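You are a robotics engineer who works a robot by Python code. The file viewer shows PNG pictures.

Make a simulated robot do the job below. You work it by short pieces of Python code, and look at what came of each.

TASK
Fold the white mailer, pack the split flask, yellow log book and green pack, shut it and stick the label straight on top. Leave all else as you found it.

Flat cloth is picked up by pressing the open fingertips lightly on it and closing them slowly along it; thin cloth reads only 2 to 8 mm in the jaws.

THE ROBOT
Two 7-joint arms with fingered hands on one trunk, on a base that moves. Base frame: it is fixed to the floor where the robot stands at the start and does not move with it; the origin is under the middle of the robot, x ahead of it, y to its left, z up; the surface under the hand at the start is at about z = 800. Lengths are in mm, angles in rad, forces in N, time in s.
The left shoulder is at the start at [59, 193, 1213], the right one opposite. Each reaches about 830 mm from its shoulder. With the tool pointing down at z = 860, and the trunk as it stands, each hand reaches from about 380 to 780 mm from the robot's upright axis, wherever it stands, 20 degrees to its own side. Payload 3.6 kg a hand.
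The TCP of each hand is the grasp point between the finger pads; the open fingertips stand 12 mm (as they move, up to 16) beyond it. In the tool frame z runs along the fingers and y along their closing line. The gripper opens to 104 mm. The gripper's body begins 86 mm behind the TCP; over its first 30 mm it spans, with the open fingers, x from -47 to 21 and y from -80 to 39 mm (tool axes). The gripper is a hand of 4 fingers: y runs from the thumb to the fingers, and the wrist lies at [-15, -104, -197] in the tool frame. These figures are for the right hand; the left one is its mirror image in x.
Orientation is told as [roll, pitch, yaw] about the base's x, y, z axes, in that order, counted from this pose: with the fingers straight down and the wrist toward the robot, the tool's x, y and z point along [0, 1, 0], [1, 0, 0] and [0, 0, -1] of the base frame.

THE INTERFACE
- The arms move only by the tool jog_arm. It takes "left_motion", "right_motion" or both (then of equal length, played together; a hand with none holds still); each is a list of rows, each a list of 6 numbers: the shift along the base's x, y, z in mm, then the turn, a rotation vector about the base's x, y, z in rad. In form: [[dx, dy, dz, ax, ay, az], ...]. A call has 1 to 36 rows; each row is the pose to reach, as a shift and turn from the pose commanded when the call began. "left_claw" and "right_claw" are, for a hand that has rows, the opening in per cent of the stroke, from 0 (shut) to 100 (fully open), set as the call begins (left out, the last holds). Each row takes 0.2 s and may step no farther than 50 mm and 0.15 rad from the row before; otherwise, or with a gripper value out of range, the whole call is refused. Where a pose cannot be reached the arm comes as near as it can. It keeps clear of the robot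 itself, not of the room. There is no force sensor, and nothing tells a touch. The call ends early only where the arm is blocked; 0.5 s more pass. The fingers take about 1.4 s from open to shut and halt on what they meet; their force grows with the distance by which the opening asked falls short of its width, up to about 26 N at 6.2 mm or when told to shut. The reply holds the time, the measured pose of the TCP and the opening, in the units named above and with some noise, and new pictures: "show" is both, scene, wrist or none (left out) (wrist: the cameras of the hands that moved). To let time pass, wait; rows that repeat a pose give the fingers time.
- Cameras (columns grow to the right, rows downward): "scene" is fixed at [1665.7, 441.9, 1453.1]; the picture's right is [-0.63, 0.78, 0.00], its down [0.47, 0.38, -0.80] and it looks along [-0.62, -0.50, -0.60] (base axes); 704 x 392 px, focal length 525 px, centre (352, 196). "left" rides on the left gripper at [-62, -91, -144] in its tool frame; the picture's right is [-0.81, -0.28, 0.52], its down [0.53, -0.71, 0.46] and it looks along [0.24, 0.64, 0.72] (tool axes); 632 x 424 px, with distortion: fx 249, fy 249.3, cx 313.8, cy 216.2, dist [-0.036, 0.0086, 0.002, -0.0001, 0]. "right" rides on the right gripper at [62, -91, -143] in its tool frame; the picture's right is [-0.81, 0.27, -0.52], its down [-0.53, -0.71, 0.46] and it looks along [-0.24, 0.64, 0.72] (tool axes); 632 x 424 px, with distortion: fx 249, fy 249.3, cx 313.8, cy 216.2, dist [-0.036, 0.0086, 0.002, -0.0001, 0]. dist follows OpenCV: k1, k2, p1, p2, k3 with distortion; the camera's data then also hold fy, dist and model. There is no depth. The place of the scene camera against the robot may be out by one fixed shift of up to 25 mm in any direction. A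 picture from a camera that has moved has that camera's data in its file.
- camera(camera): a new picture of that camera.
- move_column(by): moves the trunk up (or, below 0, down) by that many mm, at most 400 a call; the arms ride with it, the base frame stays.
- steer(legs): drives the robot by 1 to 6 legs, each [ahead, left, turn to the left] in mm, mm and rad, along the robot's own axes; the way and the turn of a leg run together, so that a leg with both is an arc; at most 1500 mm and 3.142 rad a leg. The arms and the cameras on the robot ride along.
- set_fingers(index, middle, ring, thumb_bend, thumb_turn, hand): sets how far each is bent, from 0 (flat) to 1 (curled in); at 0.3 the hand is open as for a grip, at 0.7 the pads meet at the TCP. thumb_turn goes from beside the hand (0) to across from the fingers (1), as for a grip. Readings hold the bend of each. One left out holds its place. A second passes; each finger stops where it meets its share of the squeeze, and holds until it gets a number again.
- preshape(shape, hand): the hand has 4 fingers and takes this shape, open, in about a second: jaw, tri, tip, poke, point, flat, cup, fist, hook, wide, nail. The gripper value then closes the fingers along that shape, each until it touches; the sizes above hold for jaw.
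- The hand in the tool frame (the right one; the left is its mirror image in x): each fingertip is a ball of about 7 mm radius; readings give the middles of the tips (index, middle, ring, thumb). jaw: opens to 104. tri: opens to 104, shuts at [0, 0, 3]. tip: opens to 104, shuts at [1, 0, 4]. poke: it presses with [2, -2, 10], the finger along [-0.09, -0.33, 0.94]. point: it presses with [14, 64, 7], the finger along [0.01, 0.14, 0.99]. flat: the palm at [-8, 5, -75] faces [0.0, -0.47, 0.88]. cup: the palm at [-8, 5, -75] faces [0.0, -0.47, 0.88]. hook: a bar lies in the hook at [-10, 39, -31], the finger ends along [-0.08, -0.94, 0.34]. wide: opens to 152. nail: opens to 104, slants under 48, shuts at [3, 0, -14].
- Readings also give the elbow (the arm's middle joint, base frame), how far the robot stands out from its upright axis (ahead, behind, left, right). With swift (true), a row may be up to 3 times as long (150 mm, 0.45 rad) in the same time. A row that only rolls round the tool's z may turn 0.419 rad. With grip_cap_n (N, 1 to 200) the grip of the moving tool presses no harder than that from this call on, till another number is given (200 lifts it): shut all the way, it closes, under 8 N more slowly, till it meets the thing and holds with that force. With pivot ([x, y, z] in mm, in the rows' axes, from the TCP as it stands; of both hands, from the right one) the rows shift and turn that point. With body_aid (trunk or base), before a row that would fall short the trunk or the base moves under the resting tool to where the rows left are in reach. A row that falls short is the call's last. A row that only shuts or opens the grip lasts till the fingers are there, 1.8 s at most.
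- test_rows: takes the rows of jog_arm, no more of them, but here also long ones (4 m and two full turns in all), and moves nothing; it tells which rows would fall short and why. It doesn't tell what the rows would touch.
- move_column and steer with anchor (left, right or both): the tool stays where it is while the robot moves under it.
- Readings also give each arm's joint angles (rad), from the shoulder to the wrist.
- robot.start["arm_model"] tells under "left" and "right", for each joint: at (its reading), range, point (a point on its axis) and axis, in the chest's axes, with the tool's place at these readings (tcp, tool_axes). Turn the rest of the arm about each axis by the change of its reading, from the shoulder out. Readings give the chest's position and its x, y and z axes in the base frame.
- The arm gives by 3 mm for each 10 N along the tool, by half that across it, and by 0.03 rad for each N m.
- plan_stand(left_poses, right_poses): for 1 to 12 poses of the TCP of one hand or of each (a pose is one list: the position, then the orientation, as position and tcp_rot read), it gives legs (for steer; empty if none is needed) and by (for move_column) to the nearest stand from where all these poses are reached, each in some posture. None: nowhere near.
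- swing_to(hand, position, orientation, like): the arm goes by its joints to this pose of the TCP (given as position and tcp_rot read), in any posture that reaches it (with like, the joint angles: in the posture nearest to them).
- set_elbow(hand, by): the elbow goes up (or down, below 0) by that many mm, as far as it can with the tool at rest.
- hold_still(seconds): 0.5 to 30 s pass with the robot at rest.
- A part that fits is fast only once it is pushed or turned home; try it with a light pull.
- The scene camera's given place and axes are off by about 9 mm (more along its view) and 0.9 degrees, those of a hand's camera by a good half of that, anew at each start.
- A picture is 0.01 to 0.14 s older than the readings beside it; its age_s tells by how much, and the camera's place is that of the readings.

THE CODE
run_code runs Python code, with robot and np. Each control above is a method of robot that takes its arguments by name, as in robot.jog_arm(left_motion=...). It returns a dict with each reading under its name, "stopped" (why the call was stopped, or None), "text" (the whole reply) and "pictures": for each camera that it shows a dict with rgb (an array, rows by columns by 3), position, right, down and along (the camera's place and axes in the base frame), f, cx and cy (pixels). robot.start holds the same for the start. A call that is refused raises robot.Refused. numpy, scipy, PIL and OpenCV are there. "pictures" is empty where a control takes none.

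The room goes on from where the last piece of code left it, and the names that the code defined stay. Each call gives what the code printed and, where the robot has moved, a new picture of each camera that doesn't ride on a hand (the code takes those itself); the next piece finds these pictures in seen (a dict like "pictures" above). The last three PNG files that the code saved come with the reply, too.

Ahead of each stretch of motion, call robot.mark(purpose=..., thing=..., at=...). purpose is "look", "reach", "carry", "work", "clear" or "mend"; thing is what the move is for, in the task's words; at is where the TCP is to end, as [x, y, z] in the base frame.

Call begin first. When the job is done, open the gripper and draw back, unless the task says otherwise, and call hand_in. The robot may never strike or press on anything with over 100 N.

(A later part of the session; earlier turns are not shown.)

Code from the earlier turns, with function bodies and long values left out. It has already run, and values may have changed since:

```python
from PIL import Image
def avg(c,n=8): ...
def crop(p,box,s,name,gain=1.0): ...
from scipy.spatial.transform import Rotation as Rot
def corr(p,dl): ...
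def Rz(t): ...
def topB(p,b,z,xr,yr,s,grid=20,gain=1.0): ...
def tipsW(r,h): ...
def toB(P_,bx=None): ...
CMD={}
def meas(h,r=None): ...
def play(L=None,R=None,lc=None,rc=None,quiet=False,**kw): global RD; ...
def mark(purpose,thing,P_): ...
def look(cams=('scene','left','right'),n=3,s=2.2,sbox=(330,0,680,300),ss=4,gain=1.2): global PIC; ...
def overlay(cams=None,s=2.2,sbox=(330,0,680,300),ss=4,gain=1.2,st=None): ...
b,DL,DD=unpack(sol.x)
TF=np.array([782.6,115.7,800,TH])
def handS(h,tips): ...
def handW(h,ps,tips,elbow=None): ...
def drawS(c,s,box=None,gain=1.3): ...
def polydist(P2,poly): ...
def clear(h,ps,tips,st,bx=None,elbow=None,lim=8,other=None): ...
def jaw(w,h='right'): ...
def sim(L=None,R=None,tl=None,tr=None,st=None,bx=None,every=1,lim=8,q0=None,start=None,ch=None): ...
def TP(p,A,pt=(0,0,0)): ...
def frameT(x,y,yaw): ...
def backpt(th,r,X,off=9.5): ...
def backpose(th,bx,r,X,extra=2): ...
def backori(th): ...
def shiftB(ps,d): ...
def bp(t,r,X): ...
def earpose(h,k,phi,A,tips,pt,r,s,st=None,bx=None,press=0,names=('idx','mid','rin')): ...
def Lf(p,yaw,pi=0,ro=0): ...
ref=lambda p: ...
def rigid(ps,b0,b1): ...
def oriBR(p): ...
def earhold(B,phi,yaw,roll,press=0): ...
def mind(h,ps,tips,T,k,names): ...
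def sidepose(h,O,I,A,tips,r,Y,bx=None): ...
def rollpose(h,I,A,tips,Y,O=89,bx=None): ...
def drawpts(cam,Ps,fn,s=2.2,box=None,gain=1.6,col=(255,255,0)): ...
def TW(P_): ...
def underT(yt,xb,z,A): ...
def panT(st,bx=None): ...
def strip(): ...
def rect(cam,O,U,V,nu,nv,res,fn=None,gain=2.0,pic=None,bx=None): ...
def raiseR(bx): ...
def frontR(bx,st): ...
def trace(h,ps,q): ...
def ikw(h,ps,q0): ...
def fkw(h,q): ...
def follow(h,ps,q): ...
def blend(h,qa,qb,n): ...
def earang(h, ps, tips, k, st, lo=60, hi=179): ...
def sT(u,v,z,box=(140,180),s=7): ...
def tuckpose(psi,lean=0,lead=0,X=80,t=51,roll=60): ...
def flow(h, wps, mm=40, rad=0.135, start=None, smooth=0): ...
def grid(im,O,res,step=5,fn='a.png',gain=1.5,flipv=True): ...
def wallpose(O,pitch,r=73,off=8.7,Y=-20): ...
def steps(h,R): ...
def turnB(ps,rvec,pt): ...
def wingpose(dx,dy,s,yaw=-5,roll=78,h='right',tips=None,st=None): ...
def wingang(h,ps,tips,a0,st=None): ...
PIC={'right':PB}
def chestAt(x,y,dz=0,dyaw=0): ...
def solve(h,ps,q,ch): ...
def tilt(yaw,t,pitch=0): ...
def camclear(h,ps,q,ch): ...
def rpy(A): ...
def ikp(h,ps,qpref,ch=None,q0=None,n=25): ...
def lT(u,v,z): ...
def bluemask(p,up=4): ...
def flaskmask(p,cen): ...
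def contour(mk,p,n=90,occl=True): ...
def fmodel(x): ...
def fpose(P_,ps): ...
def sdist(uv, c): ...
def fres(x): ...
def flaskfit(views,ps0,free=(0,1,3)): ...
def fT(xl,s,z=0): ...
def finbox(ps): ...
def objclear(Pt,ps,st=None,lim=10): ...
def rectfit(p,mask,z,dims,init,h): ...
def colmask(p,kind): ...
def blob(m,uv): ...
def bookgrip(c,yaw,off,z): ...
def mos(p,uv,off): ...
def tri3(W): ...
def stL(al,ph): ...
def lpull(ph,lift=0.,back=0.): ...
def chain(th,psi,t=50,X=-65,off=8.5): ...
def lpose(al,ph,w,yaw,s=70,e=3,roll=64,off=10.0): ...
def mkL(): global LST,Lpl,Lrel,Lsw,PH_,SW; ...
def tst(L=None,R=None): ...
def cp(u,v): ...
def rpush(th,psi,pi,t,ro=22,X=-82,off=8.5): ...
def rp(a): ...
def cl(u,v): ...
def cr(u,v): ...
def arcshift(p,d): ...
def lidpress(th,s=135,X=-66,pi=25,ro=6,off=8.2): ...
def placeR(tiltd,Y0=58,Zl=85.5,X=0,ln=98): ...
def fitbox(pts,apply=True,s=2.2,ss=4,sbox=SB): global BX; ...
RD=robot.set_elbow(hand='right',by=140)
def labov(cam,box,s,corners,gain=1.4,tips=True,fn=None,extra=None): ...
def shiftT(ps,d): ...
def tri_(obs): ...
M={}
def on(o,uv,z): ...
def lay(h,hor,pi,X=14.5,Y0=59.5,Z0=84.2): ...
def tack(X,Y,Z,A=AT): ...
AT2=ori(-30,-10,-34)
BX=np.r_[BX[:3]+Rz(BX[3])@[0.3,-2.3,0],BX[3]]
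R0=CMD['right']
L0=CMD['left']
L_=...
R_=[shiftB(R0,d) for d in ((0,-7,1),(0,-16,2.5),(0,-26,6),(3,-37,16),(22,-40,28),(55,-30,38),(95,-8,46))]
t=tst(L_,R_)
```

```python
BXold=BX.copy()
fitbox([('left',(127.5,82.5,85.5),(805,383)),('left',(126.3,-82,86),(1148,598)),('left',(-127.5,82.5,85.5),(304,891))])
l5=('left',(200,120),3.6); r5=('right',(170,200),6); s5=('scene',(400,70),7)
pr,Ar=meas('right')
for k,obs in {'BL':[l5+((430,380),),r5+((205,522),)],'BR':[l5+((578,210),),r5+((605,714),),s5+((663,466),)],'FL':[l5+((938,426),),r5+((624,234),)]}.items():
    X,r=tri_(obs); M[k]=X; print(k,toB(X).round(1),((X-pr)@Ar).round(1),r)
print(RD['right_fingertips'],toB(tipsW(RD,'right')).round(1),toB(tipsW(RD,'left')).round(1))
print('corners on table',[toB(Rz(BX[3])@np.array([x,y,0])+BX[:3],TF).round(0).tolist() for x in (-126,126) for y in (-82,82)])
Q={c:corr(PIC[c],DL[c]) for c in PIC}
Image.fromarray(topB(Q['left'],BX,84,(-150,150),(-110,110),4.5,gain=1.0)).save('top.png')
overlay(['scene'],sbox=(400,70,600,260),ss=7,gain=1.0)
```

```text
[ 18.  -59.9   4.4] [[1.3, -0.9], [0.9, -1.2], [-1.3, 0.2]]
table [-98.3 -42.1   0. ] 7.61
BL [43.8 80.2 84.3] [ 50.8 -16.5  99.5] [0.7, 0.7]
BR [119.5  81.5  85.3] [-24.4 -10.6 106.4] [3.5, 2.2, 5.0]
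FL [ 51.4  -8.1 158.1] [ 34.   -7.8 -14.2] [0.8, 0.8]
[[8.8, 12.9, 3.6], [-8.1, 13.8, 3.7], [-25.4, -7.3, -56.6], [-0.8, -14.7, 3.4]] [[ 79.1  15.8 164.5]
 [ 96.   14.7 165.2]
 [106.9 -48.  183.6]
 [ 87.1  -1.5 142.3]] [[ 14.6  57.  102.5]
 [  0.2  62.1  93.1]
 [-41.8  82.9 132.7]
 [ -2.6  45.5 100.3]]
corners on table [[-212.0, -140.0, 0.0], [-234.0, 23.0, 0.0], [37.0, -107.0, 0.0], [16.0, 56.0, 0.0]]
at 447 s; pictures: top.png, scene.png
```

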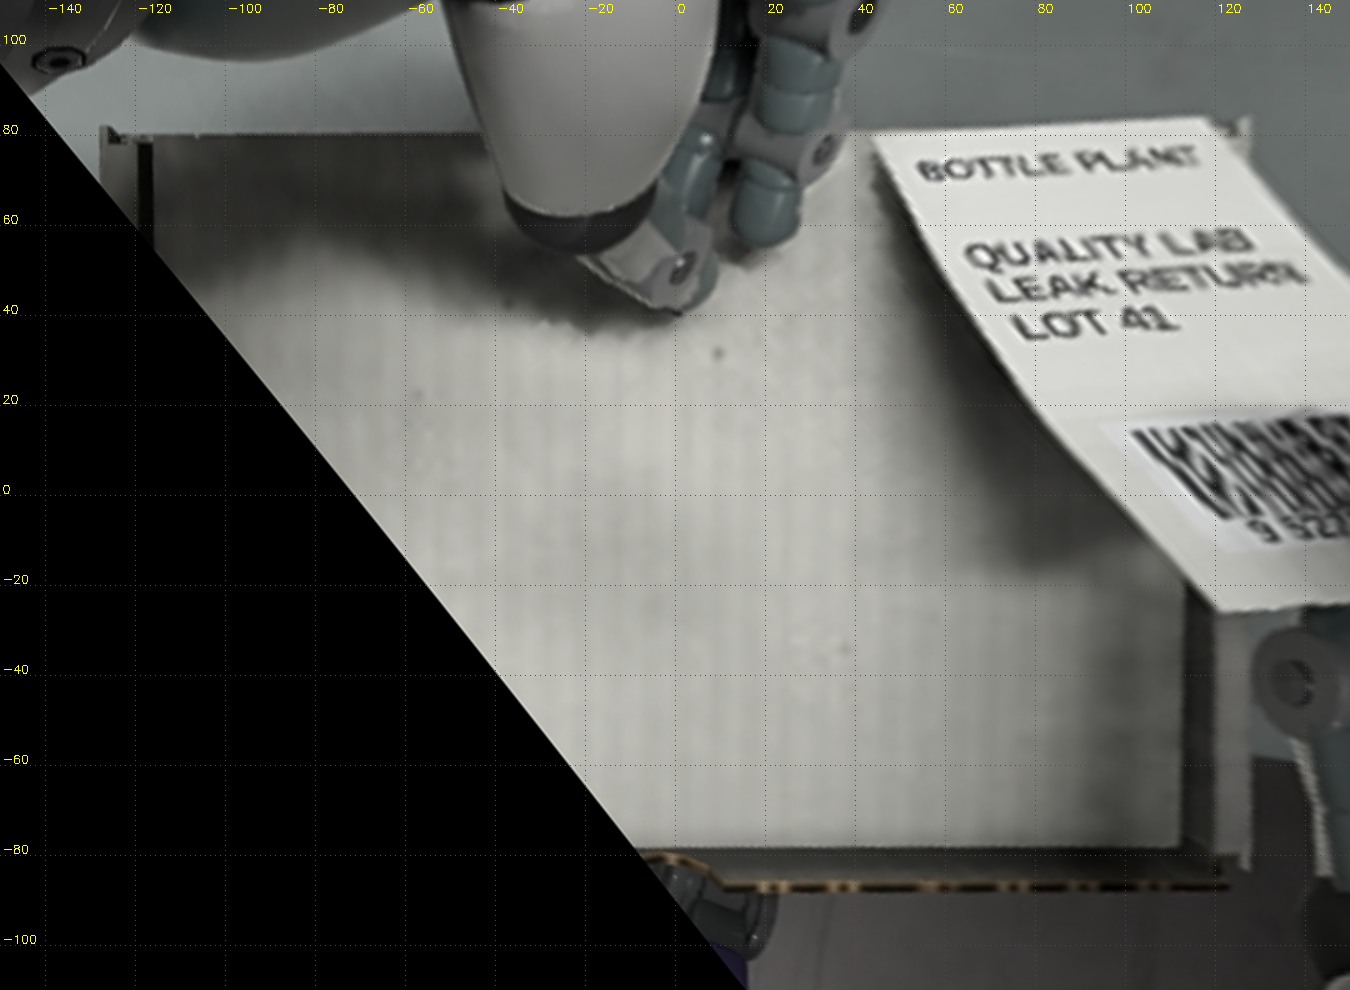

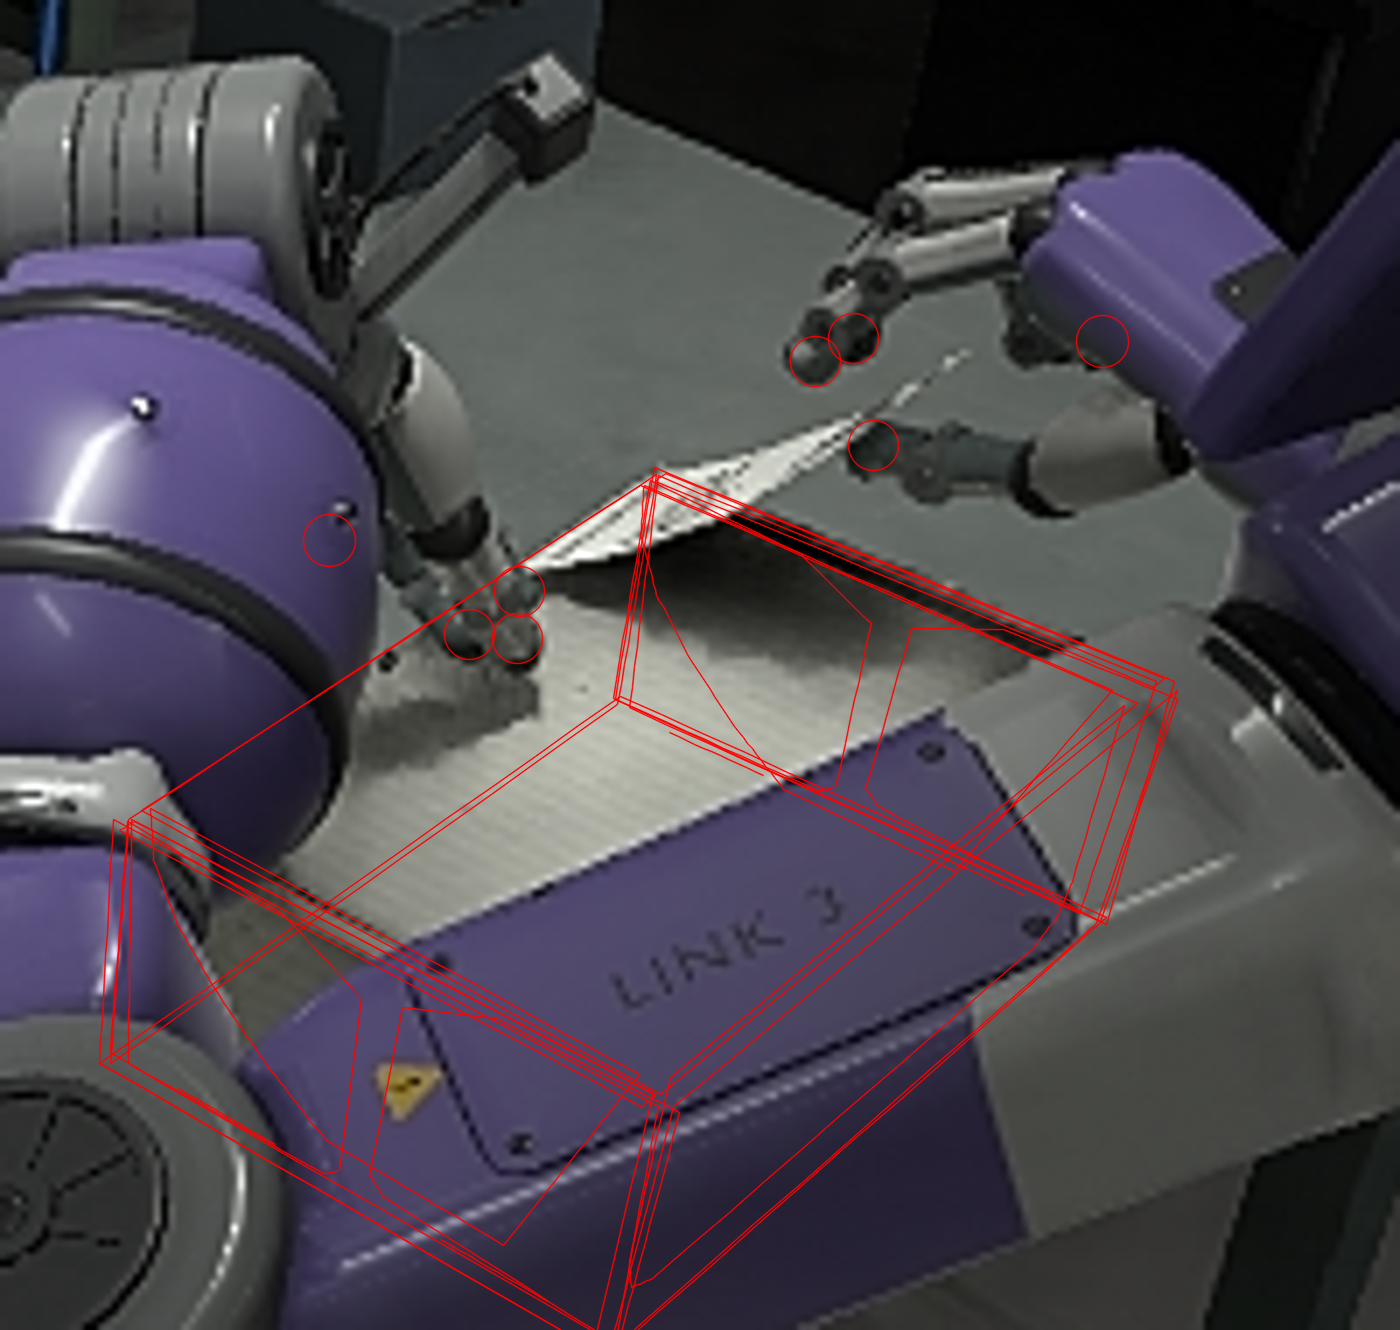

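```python
R0=CMD['right']
R_=[shiftB(R0,d) for d in ((0,3,6),(0,7,15),(2,11,27),(4,15,40))]
print(tst(R=R_)); sim(R=R_,lim=25)
mark('mend','label',R_[-1])
play(R=[R0],rc=0,grip_cap_n=4,quiet=True); print(RD['right_gripper_width'],RD['right_fingertips'])
play(R=R_); print(RD['right_fingertips'])
look(['scene','left','right'],8,sbox=(400,60,600,220),ss=7,gain=1.0)
crop(PIC['left'],(280,100,560,300),5,'left.png',1.0)
crop(PIC['right'],(150,200,400,380),5.5,'right.png',1.5)
```

```text
every row is in reach
0  R q4=2.4 q6=-1.6 {}
1  R q4=2.4 q6=-1.6 {}
2  R q4=2.5 q6=-1.6 {}
3  R q4=2.5 q6=-1.7 {}
3.2 [[8.9, 4.9, 3.3], [-9.0, 3.4, 3.1], [-25.8, -6.3, -61.5], [0.5, -9.1, 2.0]]
left tcp [ -0.2  53.8 101.4] err [ 0.3 -0.3  4.8] [ 0. -9. -4.] w 2.3 bend [0.68, 0.7, 0.95, 0.69, 1.0] elbow [-366. -106.  186.]
   tips [[12.5, 55.8, 102.6], [-0.7, 61.7, 91.5], [-43.8, 81.8, 132.9], [-4.7, 44.2, 100.5]] q [ 0.96  1.07 -0.35  2.14  1.47 -1.22  0.66]
right tcp [ 91.4  16.2 196.6] err [-2.1 -2.1 -1.6] [ 1. -4.  0.] w 1.4 bend [0.71, 0.71, 1.0, 0.68, 1.0] elbow [ 328. -222.   78.]
   tips [[84.2, 23.0, 197.8], [100.7, 19.8, 197.6], [110.0, -40.7, 228.6], [90.6, 12.6, 188.1]] q [ 1.19  0.23 -1.35  2.47 -0.78 -1.66  0.94]
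t 449.8 stopped None chest [  43. -348.  331.] {"right joints allow a turn about the tool's z of": [1.222, -0.175]}
[[7.8, 4.5, 4.1], [-8.9, 3.4, 3.0], [-24.3, -6.3, -63.1], [0.5, -9.1, 2.0]]
at 450 s; pictures: scene, scene.png, left.png, right.png
```

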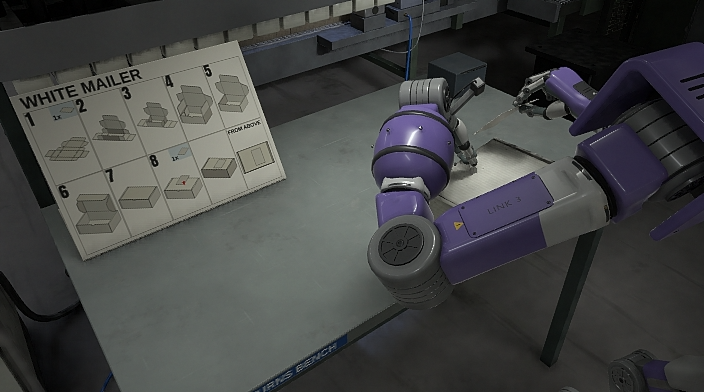

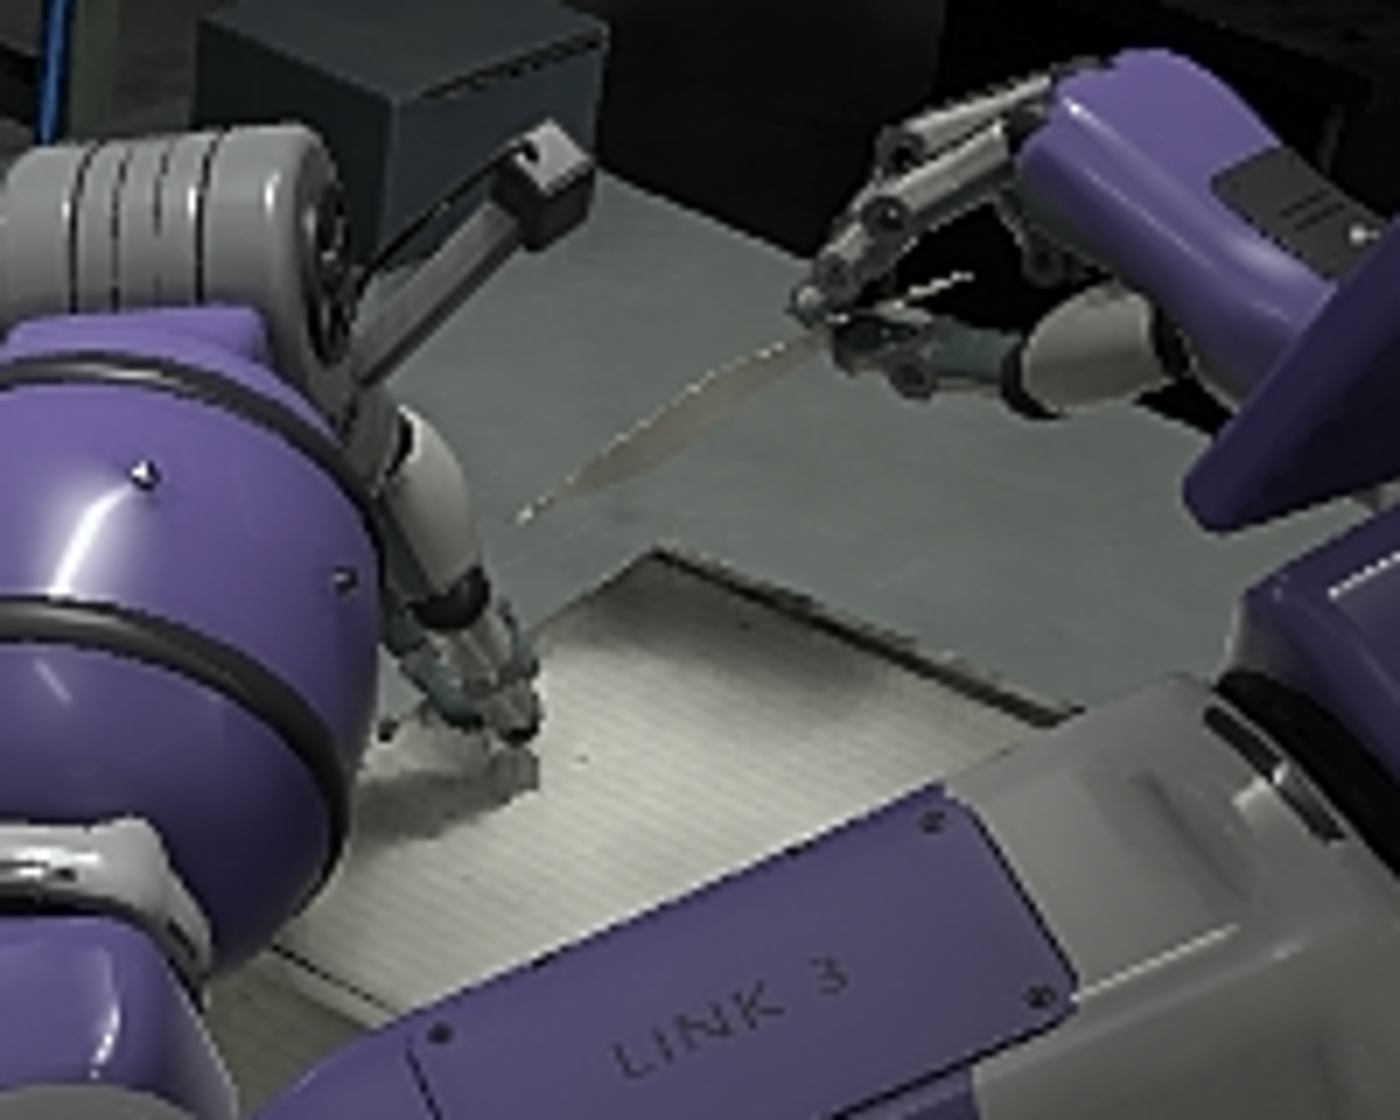

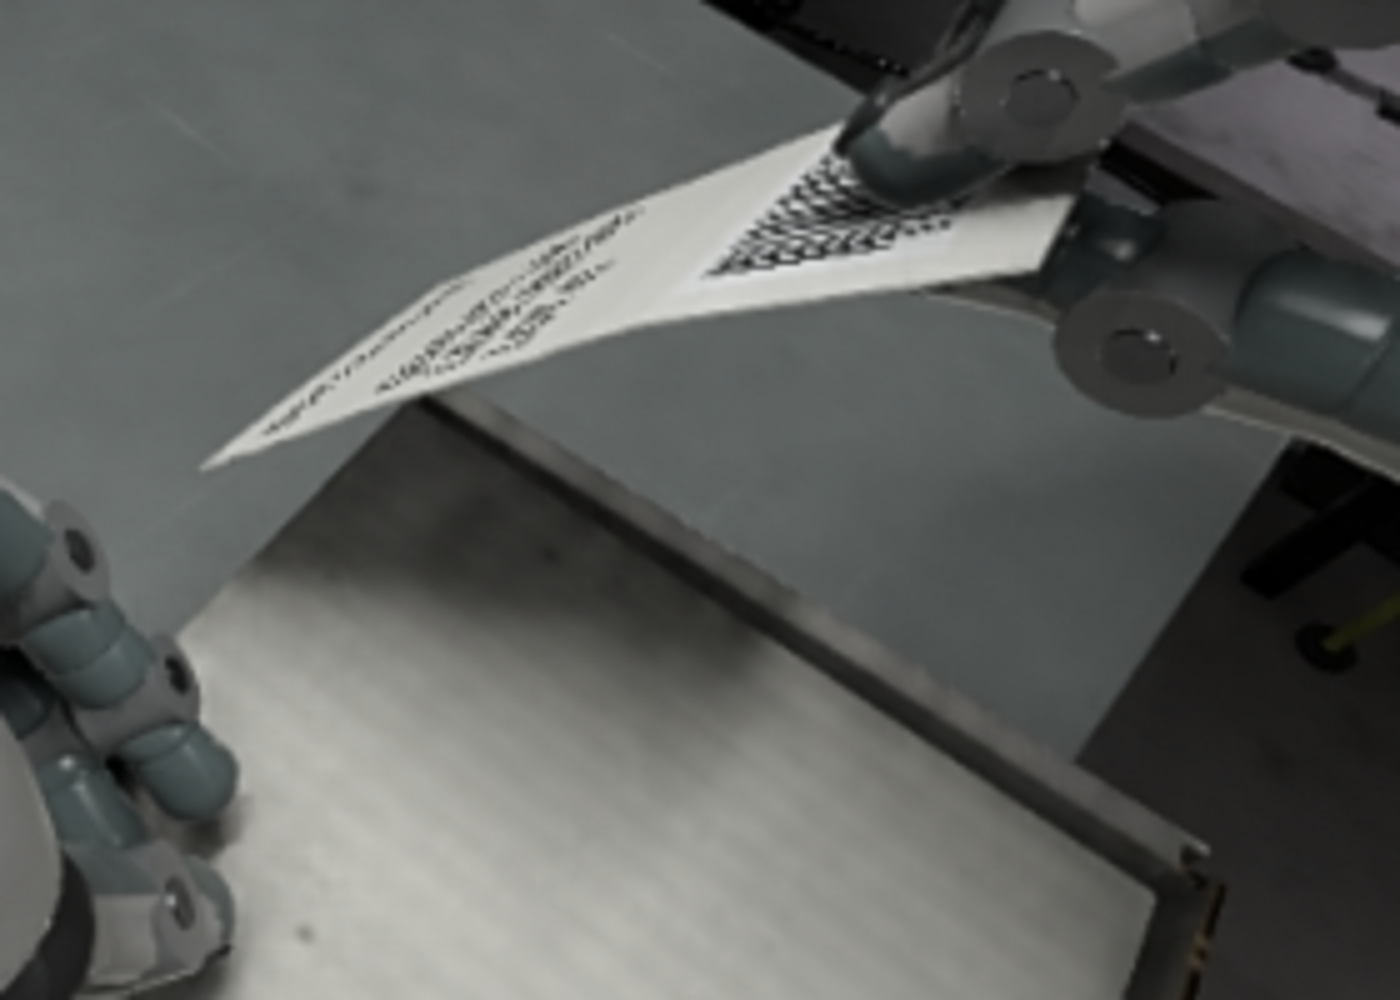

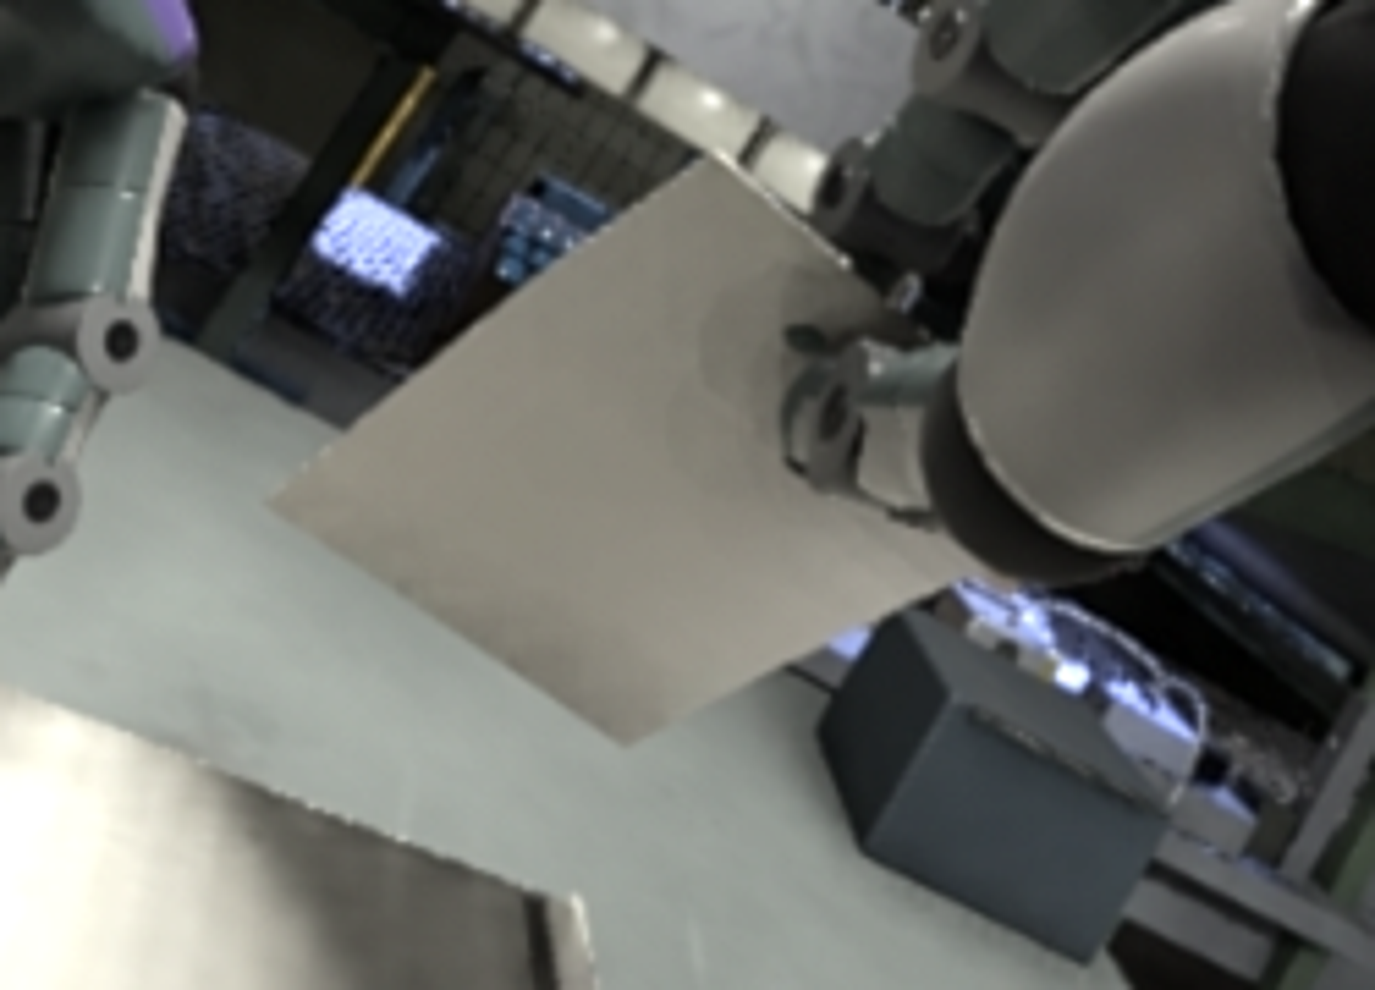

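```python
l6=('left',(280,100),5); r6=('right',(150,200),5.5); s6=('scene',(400,60),7)
pr,Ar=meas('right'); LT_={}
for k,obs in {'BL':[l6+((198,470),),r6+((264,503),),s6+((515,524),)],'BR':[l6+((442,283),),r6+((630,746),)],'FL':[l6+((1039,273),),r6+((708,150),)]}.items():
    X,r=tri_(obs); LT_[k]=(X-pr)@Ar; print(k,toB(X).round(1),LT_[k].round(1),r)
L0=CMD['left']; R0=CMD['right']
L_=[shiftT(L0,(-14*s,64*s,1.8)) for s in (0.05,0.15,0.3,0.48,0.66,0.82,0.94,1.0)]
R_=[shiftT(R0,(0,28*s,0)) for s in np.linspace(0,1,9)[1:]]
print(tst(L_,R_)); mark('mend','white mailer',L_[-1])
play(L_,R_); print(RD['left_fingertips'])
look(['scene','left','right'],6,sbox=(400,60,600,220),ss=7,gain=1.0)
```

```text
BL [ 44.8  84.3 121.7] [ 53.4 -23.5  94.9] [1.9, 0.5, 1.6]
BR [121.9  84.7 108.9] [-23.2 -29.4 109.1] [0.6, 0.6]
FL [ 55.7   8.4 205.5] [ 34.7   0.7 -14.5] [0.7, 0.7]
every row is in reach
left tcp [ -3.9 120.8  96.2] err [ 2.   1.4 -2.2] [-2. -2. -1.] w 2.2 bend [0.68, 0.69, 0.95, 0.69, 1.0] elbow [-336.  -76.  176.]
   tips [[8.8, 122.9, 97.3], [-3.6, 129.4, 87.0], [-47.3, 148.7, 127.9], [-8.3, 111.2, 95.4]] q [ 1.13  0.95 -0.42  1.87  1.48 -1.31  0.5 ]
right tcp [ 95.5  46.8 197.8] err [-1.7  0.7 -0.4] [ 1. -4.  0.] w 0.4 bend [0.71, 0.71, 1.0, 0.68, 1.0] elbow [ 333. -217.   83.]
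   tips [[87.4, 54.1, 198.8], [105.5, 51.1, 197.0], [114.1, -10.1, 229.8], [94.0, 43.3, 189.1]] q [ 1.21  0.24 -1.28  2.4  -0.71 -1.58  0.97]
t 452.5 stopped None chest [  42. -348.  331.] {"left joints allow a turn about the tool's z of": [1.92, -2.967], "right joints allow a turn about the tool's z of": [1.222, -5.76]}
[[-9.2, 8.6, 3.1], [8.2, 8.8, 3.9], [25.3, -7.1, -54.6], [0.0, -10.1, 3.2]]
at 453 s; pictures: scene, scene.png, left.png, right.png
```

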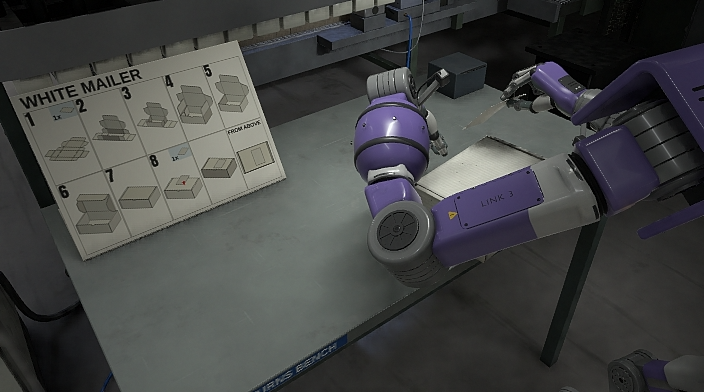

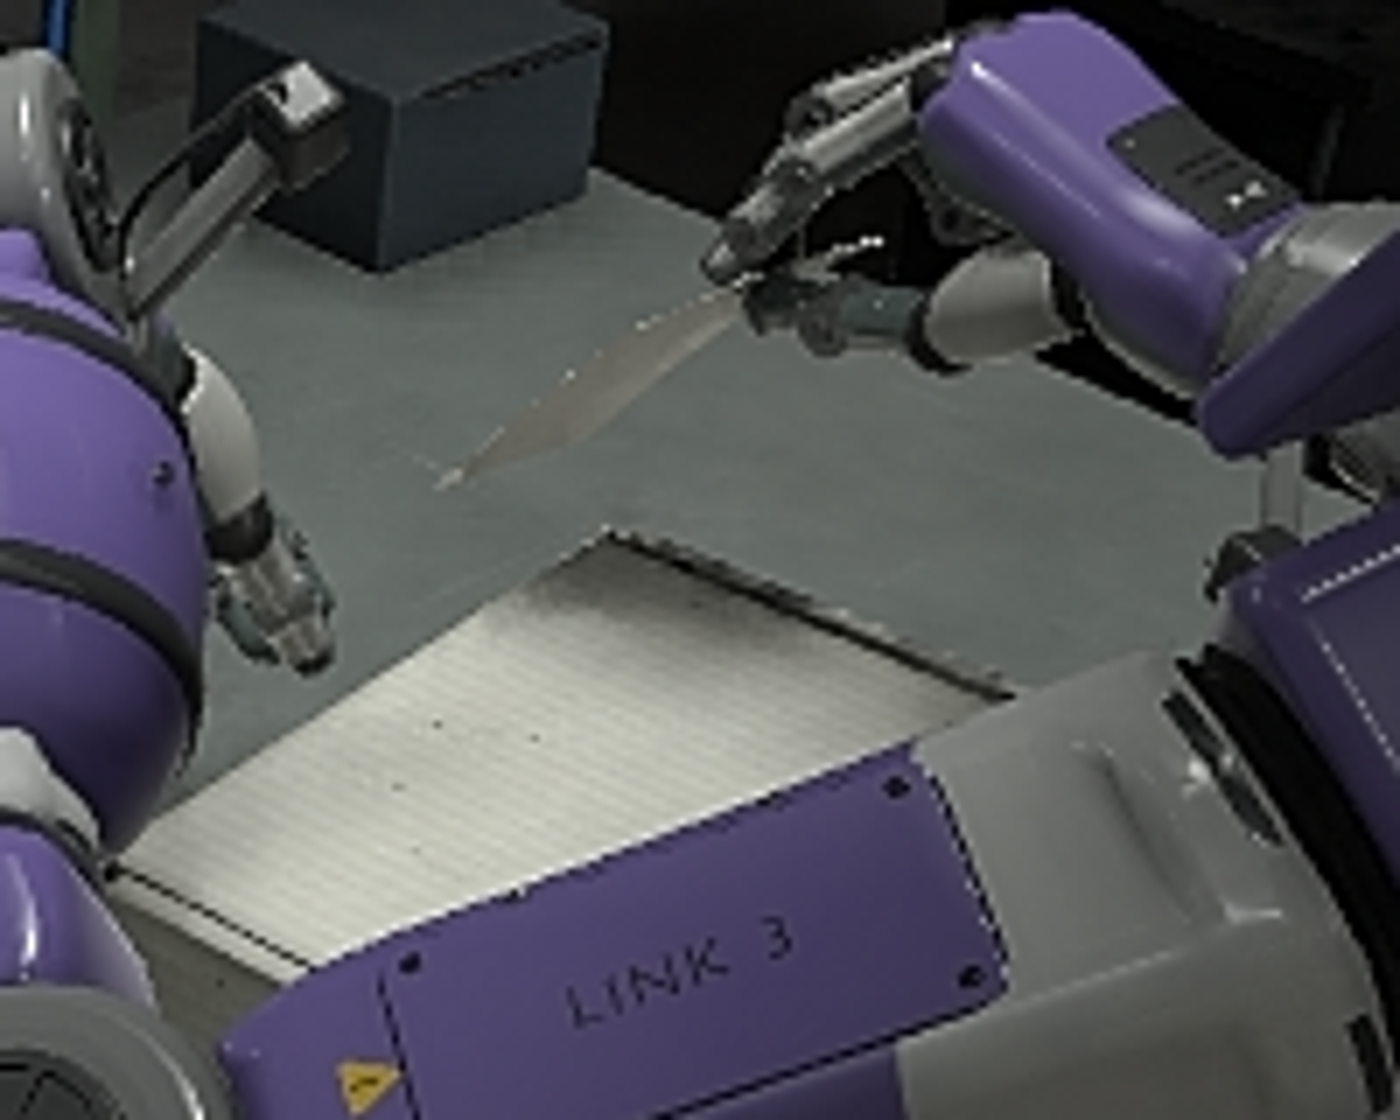

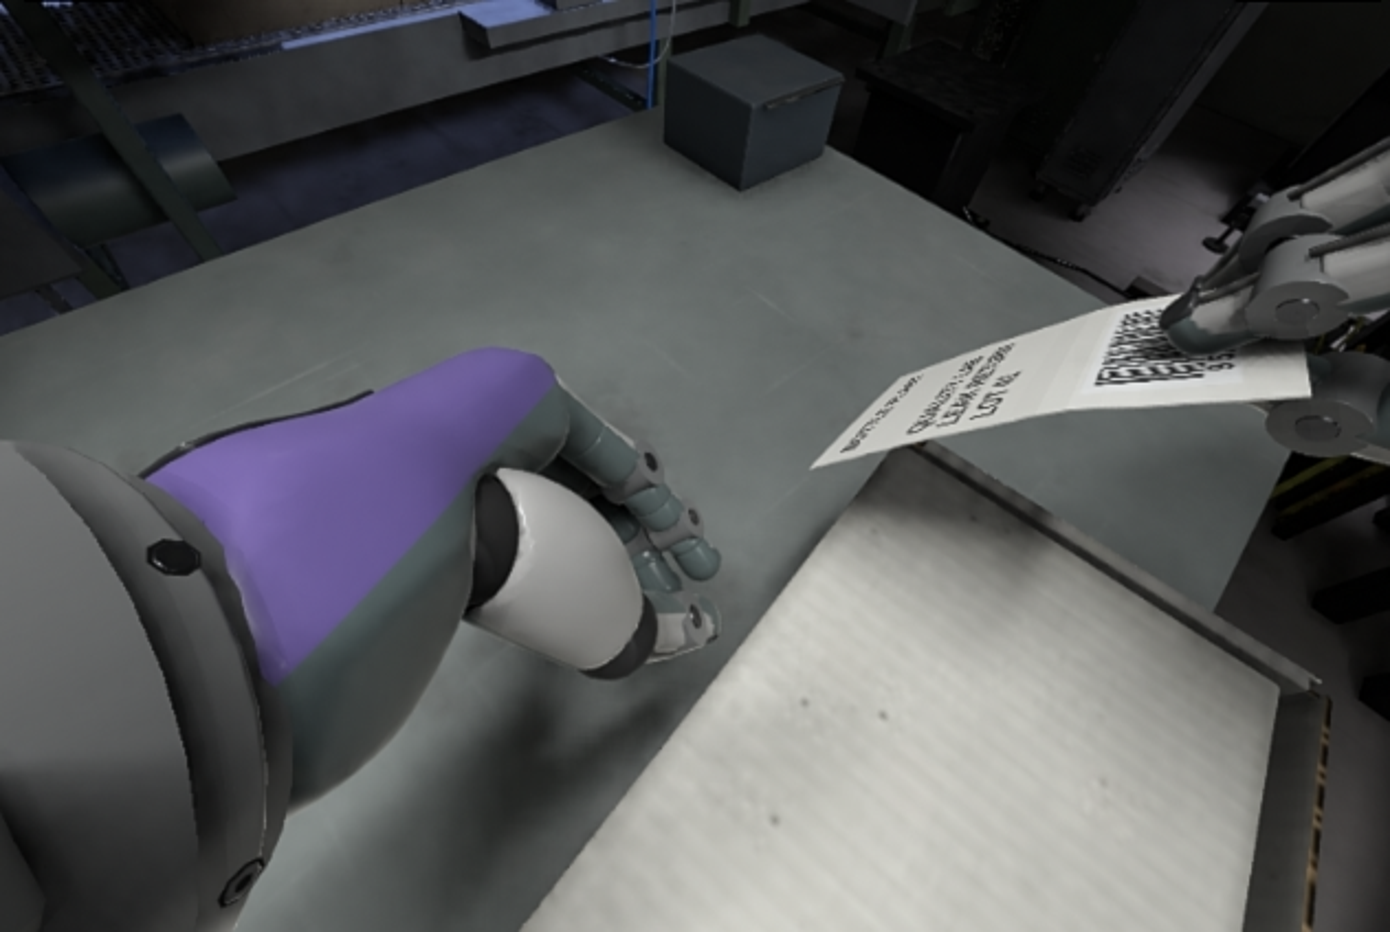

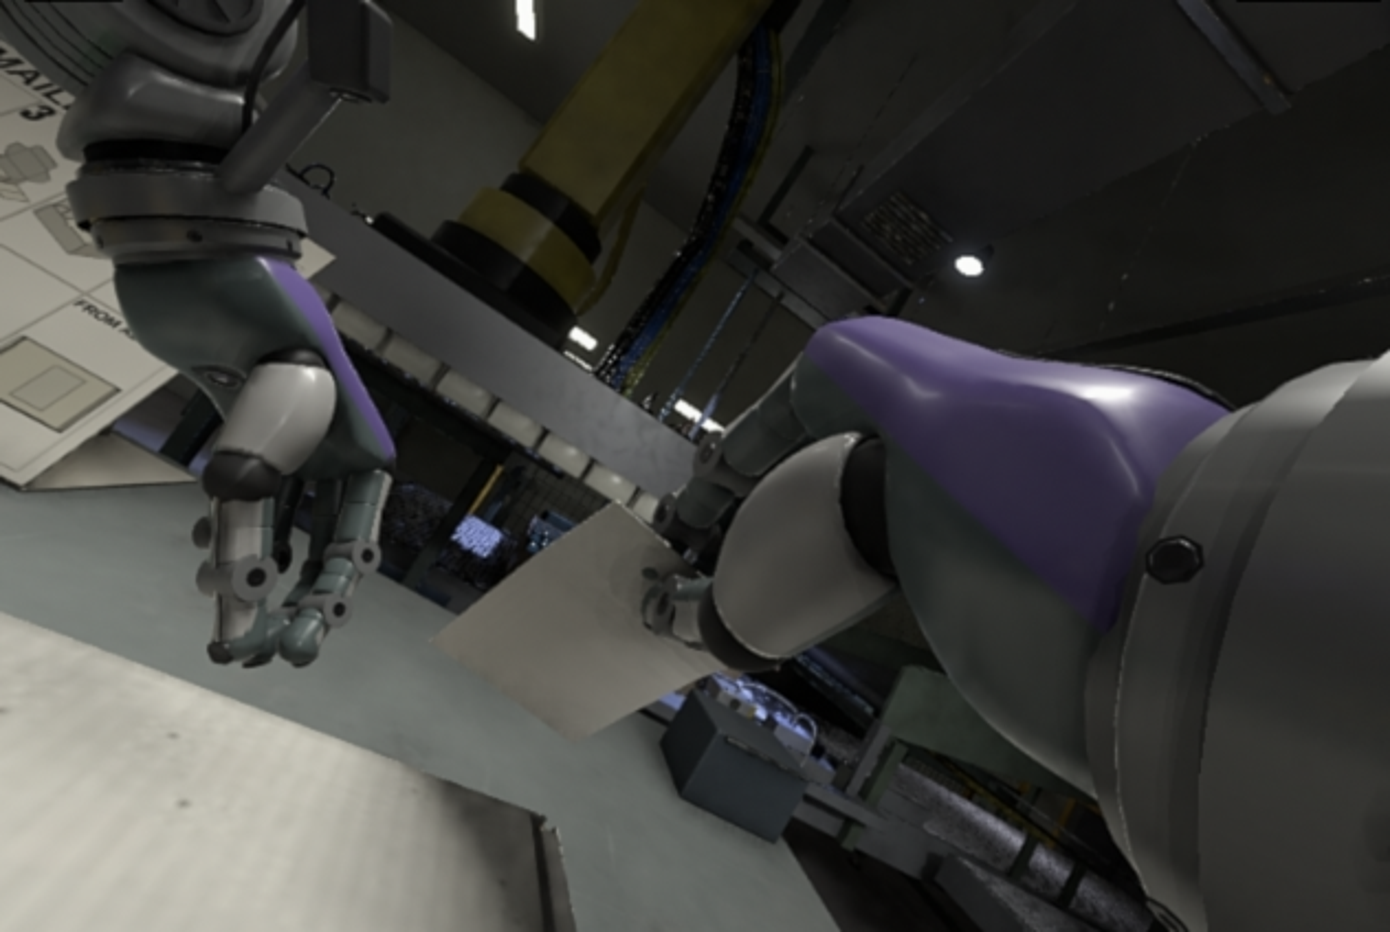

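```python
for c in PIC: PIC[c]=avg(c,8)
fitbox([('left',(126.3,-82,86),(1322,683)),('scene',(127.5,82.5,85.5),(608,525)),('right',(127.5,82.5,85.5),(553,820)),
        ('left',(-35.9,43.2,84.1),(774,820)),('left',(-2.9,54.3,84.1),(804,703)),('left',(10.9,31.9,83.8),(883,715)),
        ('right',(-2.9,54.3,84.1),(172,736)),('right',(10.9,31.9,83.8),(184,803)),
        ('scene',(-35.9,43.2,84.1),(397,786)),('scene',(-2.9,54.3,84.1),(436,723)),('scene',(10.9,31.9,83.8),(534,737))],ss=7,sbox=np.array((400,60,600,220)))
print(RD['right_fingertips'])
crop(PIC['left'],(350,110,620,260),5,'left.png',1.0)
crop(PIC['right'],(170,210,370,360),6.5,'right.png',1.7)
Q={c:corr(PIC[c],DL[c]) for c in PIC}
Image.fromarray(topB(Q['left'],BX,84,(-150,150),(-110,110),4.5,gain=1.0)).save('top.png')
```

```text
[-2.9 15.  -1.6] [[-4.4, 0.2], [2.6, -0.5], [3.3, -1.0], [-0.3, -0.1], [0.9, 0.5], [1.1, 1.9], [1.7, -0.6], [-0.2, -0.1], [-0.6, 0.6], [-0.2, 0.7], [-0.5, 0.6]]
table [-103.3  -27.6    0. ] 6.04
[[8.8, 4.6, 4.6], [-9.5, 2.4, 4.7], [-24.3, -6.3, -63.1], [1.2, -9.2, 2.1]]
at 453 s; pictures: left.png, right.png, top.png
```

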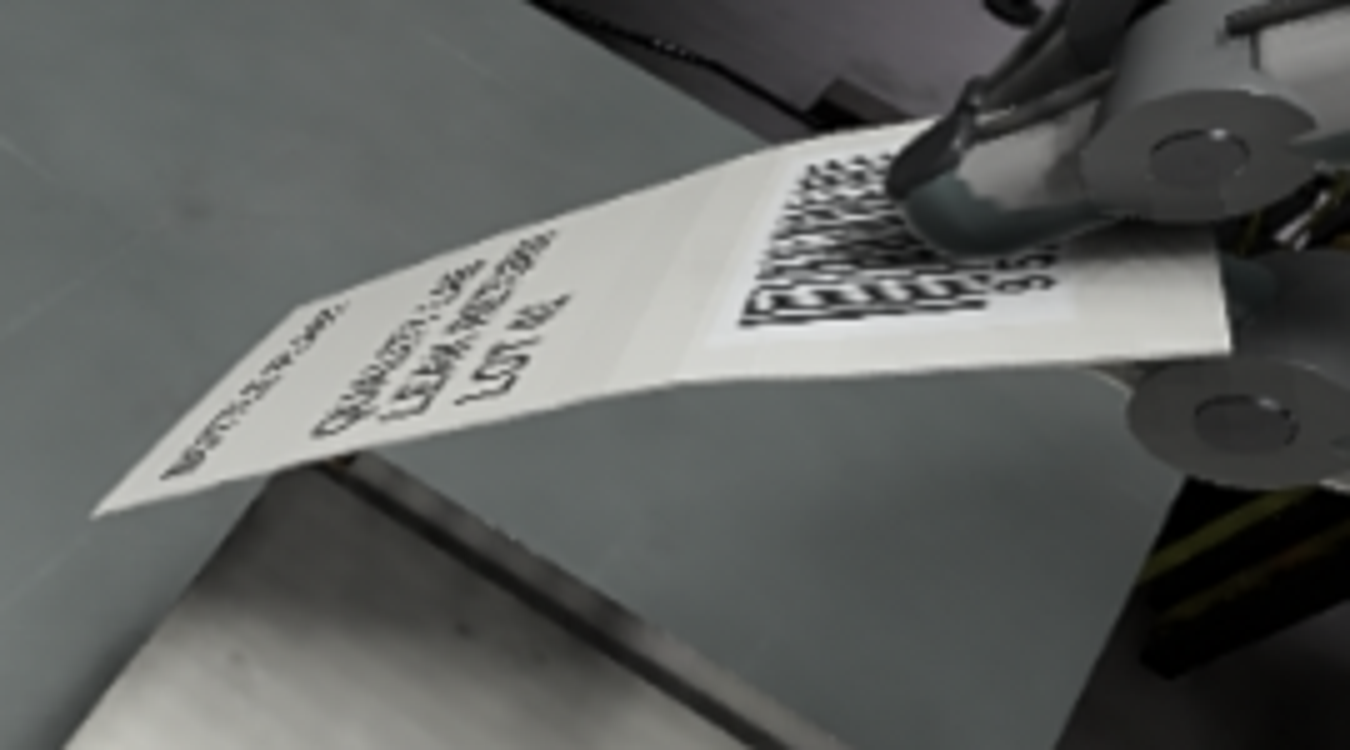

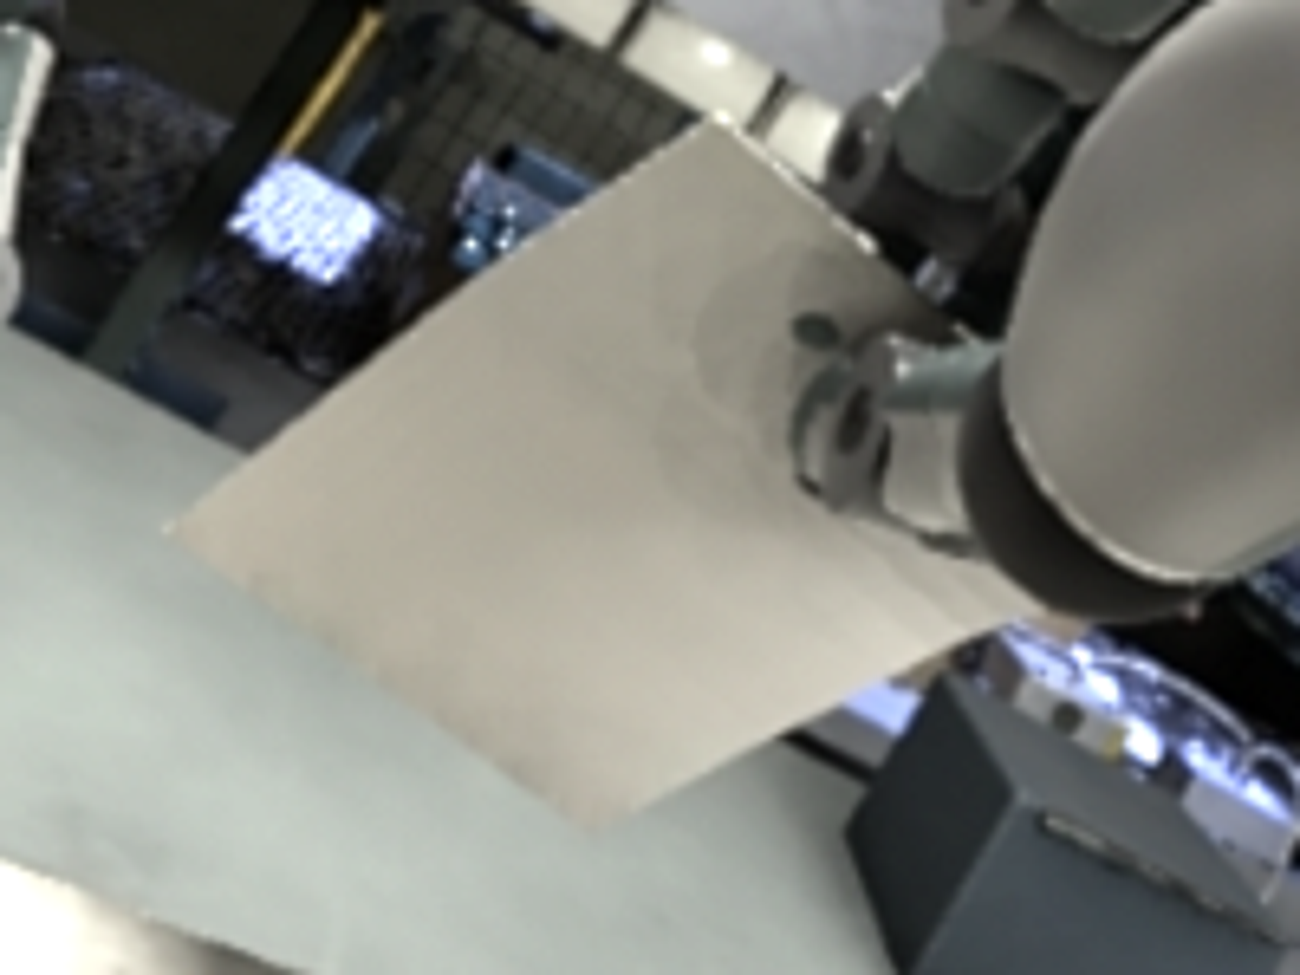

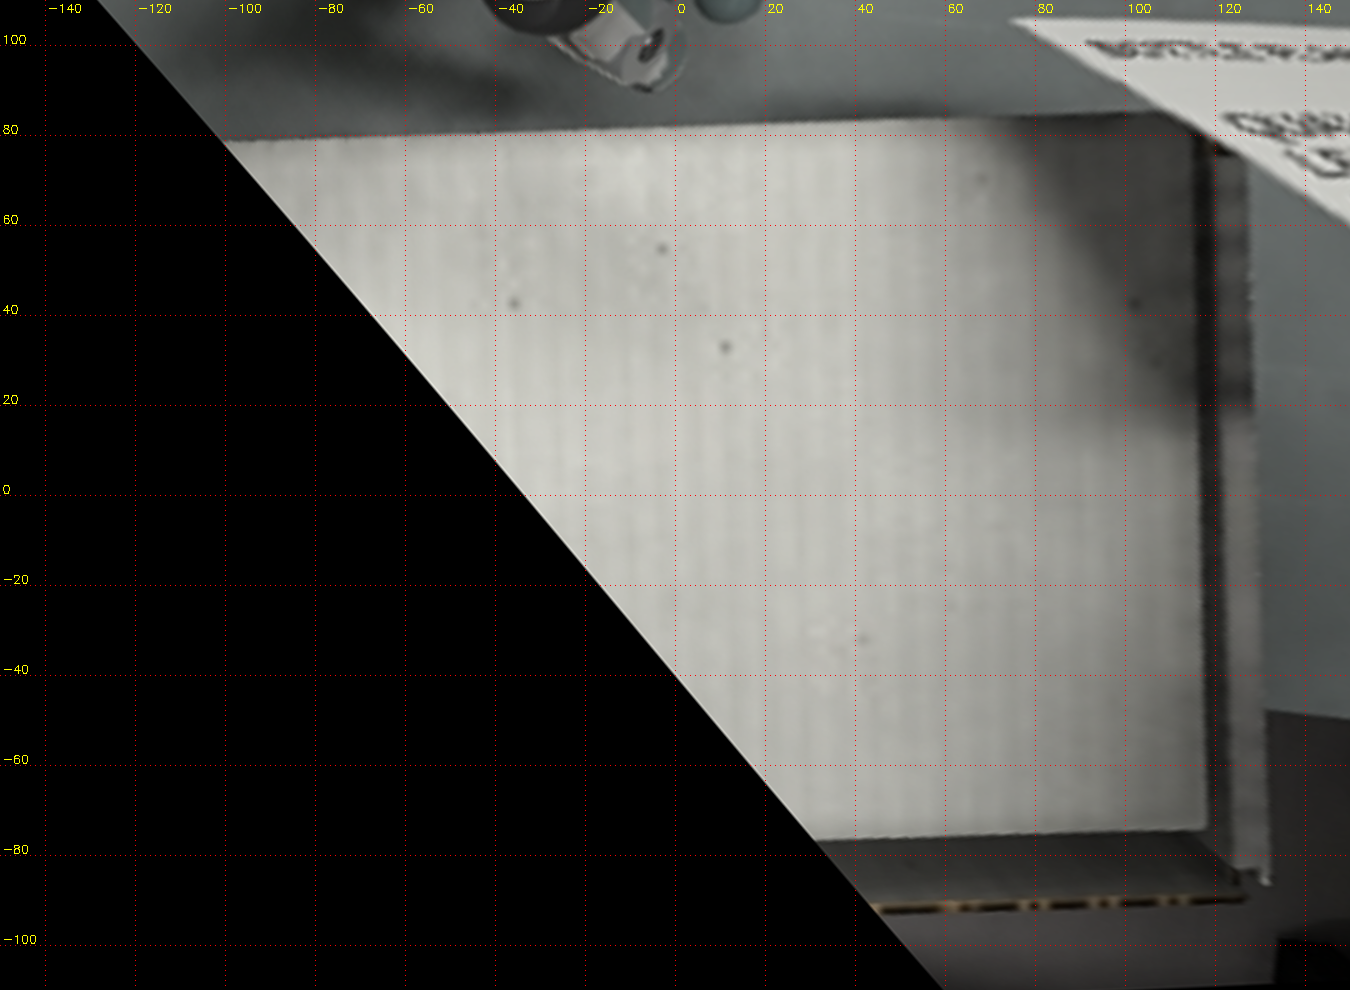

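```python
def adjBX(dx,dy,dyaw,about=(0,0)):
    global BX
    c=Rz(BX[3])@np.r_[about,0]+BX[:3]; D=Rz(np.radians(dyaw))
    BX=np.r_[D@(BX[:3]-c)+c+Rz(BX[3])@[dx,dy,0],BX[3]+np.radians(dyaw)]; print('table',toB(BX[:3],TF).round(1),np.degrees(BX[3]-TF[3]).round(2))
adjBX(0,0.4,1.8,(0,45))
Image.fromarray(topB(Q['left'],BX,84,(-150,150),(-110,110),4.5,gain=1.0)).save('top.png')
l7=('left',(350,110),5); r7=('right',(170,210),6.5)
pr,Ar=meas('right')
for k,obs in {'BL':[l7+((88,519),),r7+((163,530),),s6+((432,492),)],'BR':[l7+((301,303),),r7+((595,832),)],'FL':[l7+((1232,354),),r7+((713,114),)]}.items():
    X,r=tri_(obs); LT_[k]=(X-pr)@Ar; print(k,toB(X).round(1),LT_[k].round(1),r)
u=LT_['BR']-LT_['BL']; v=LT_['BL']-LT_['FL']; print(np.linalg.norm(u),np.linalg.norm(v),np.degrees(np.arccos(u@v/np.linalg.norm(u)/np.linalg.norm(v))))
v/=np.linalg.norm(v); u-=v*(u@v); u/=np.linalg.norm(u)
# old label axes in the tool frame, as at the first lay-down
u0=np.array([-1.,0,0]); v0=np.array([0,-30.2,108.]); v0/=np.linalg.norm(v0)
CL=np.c_[u,v,np.cross(u,v)]@np.c_[u0,v0,np.cross(u0,v0)].T; print('turn of label in the hand',np.degrees(Rot.from_matrix(CL).as_rotvec()).round(1))
FE=(LT_['BL']+LT_['BR'])/2; NE=LT_['FL']+38*u; print('far mid',FE.round(1),'near mid',NE.round(1))
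```

```text
table [-101.9  -27.     0. ] 7.84
BL [ 48.6  96.8 121. ] [ 55.4 -26.6  93.8] [0.3, 0.2, 0.2]
BR [125.3  95.  108.1] [-21.  -33.7 106.6] [0.6, 0.6]
FL [ 62.1  22.  206.2] [ 33.9  -0.5 -15.2] [0.3, 0.3]
77.78698286952827 114.18326164838291 90.42959214540163
turn of label in the hand [-1.9  9.8  5.5]
far mid [ 17.2 -30.1 100.2] near mid [-3.4 -4.  -8.7]
at 453 s; pictures: top.png
```

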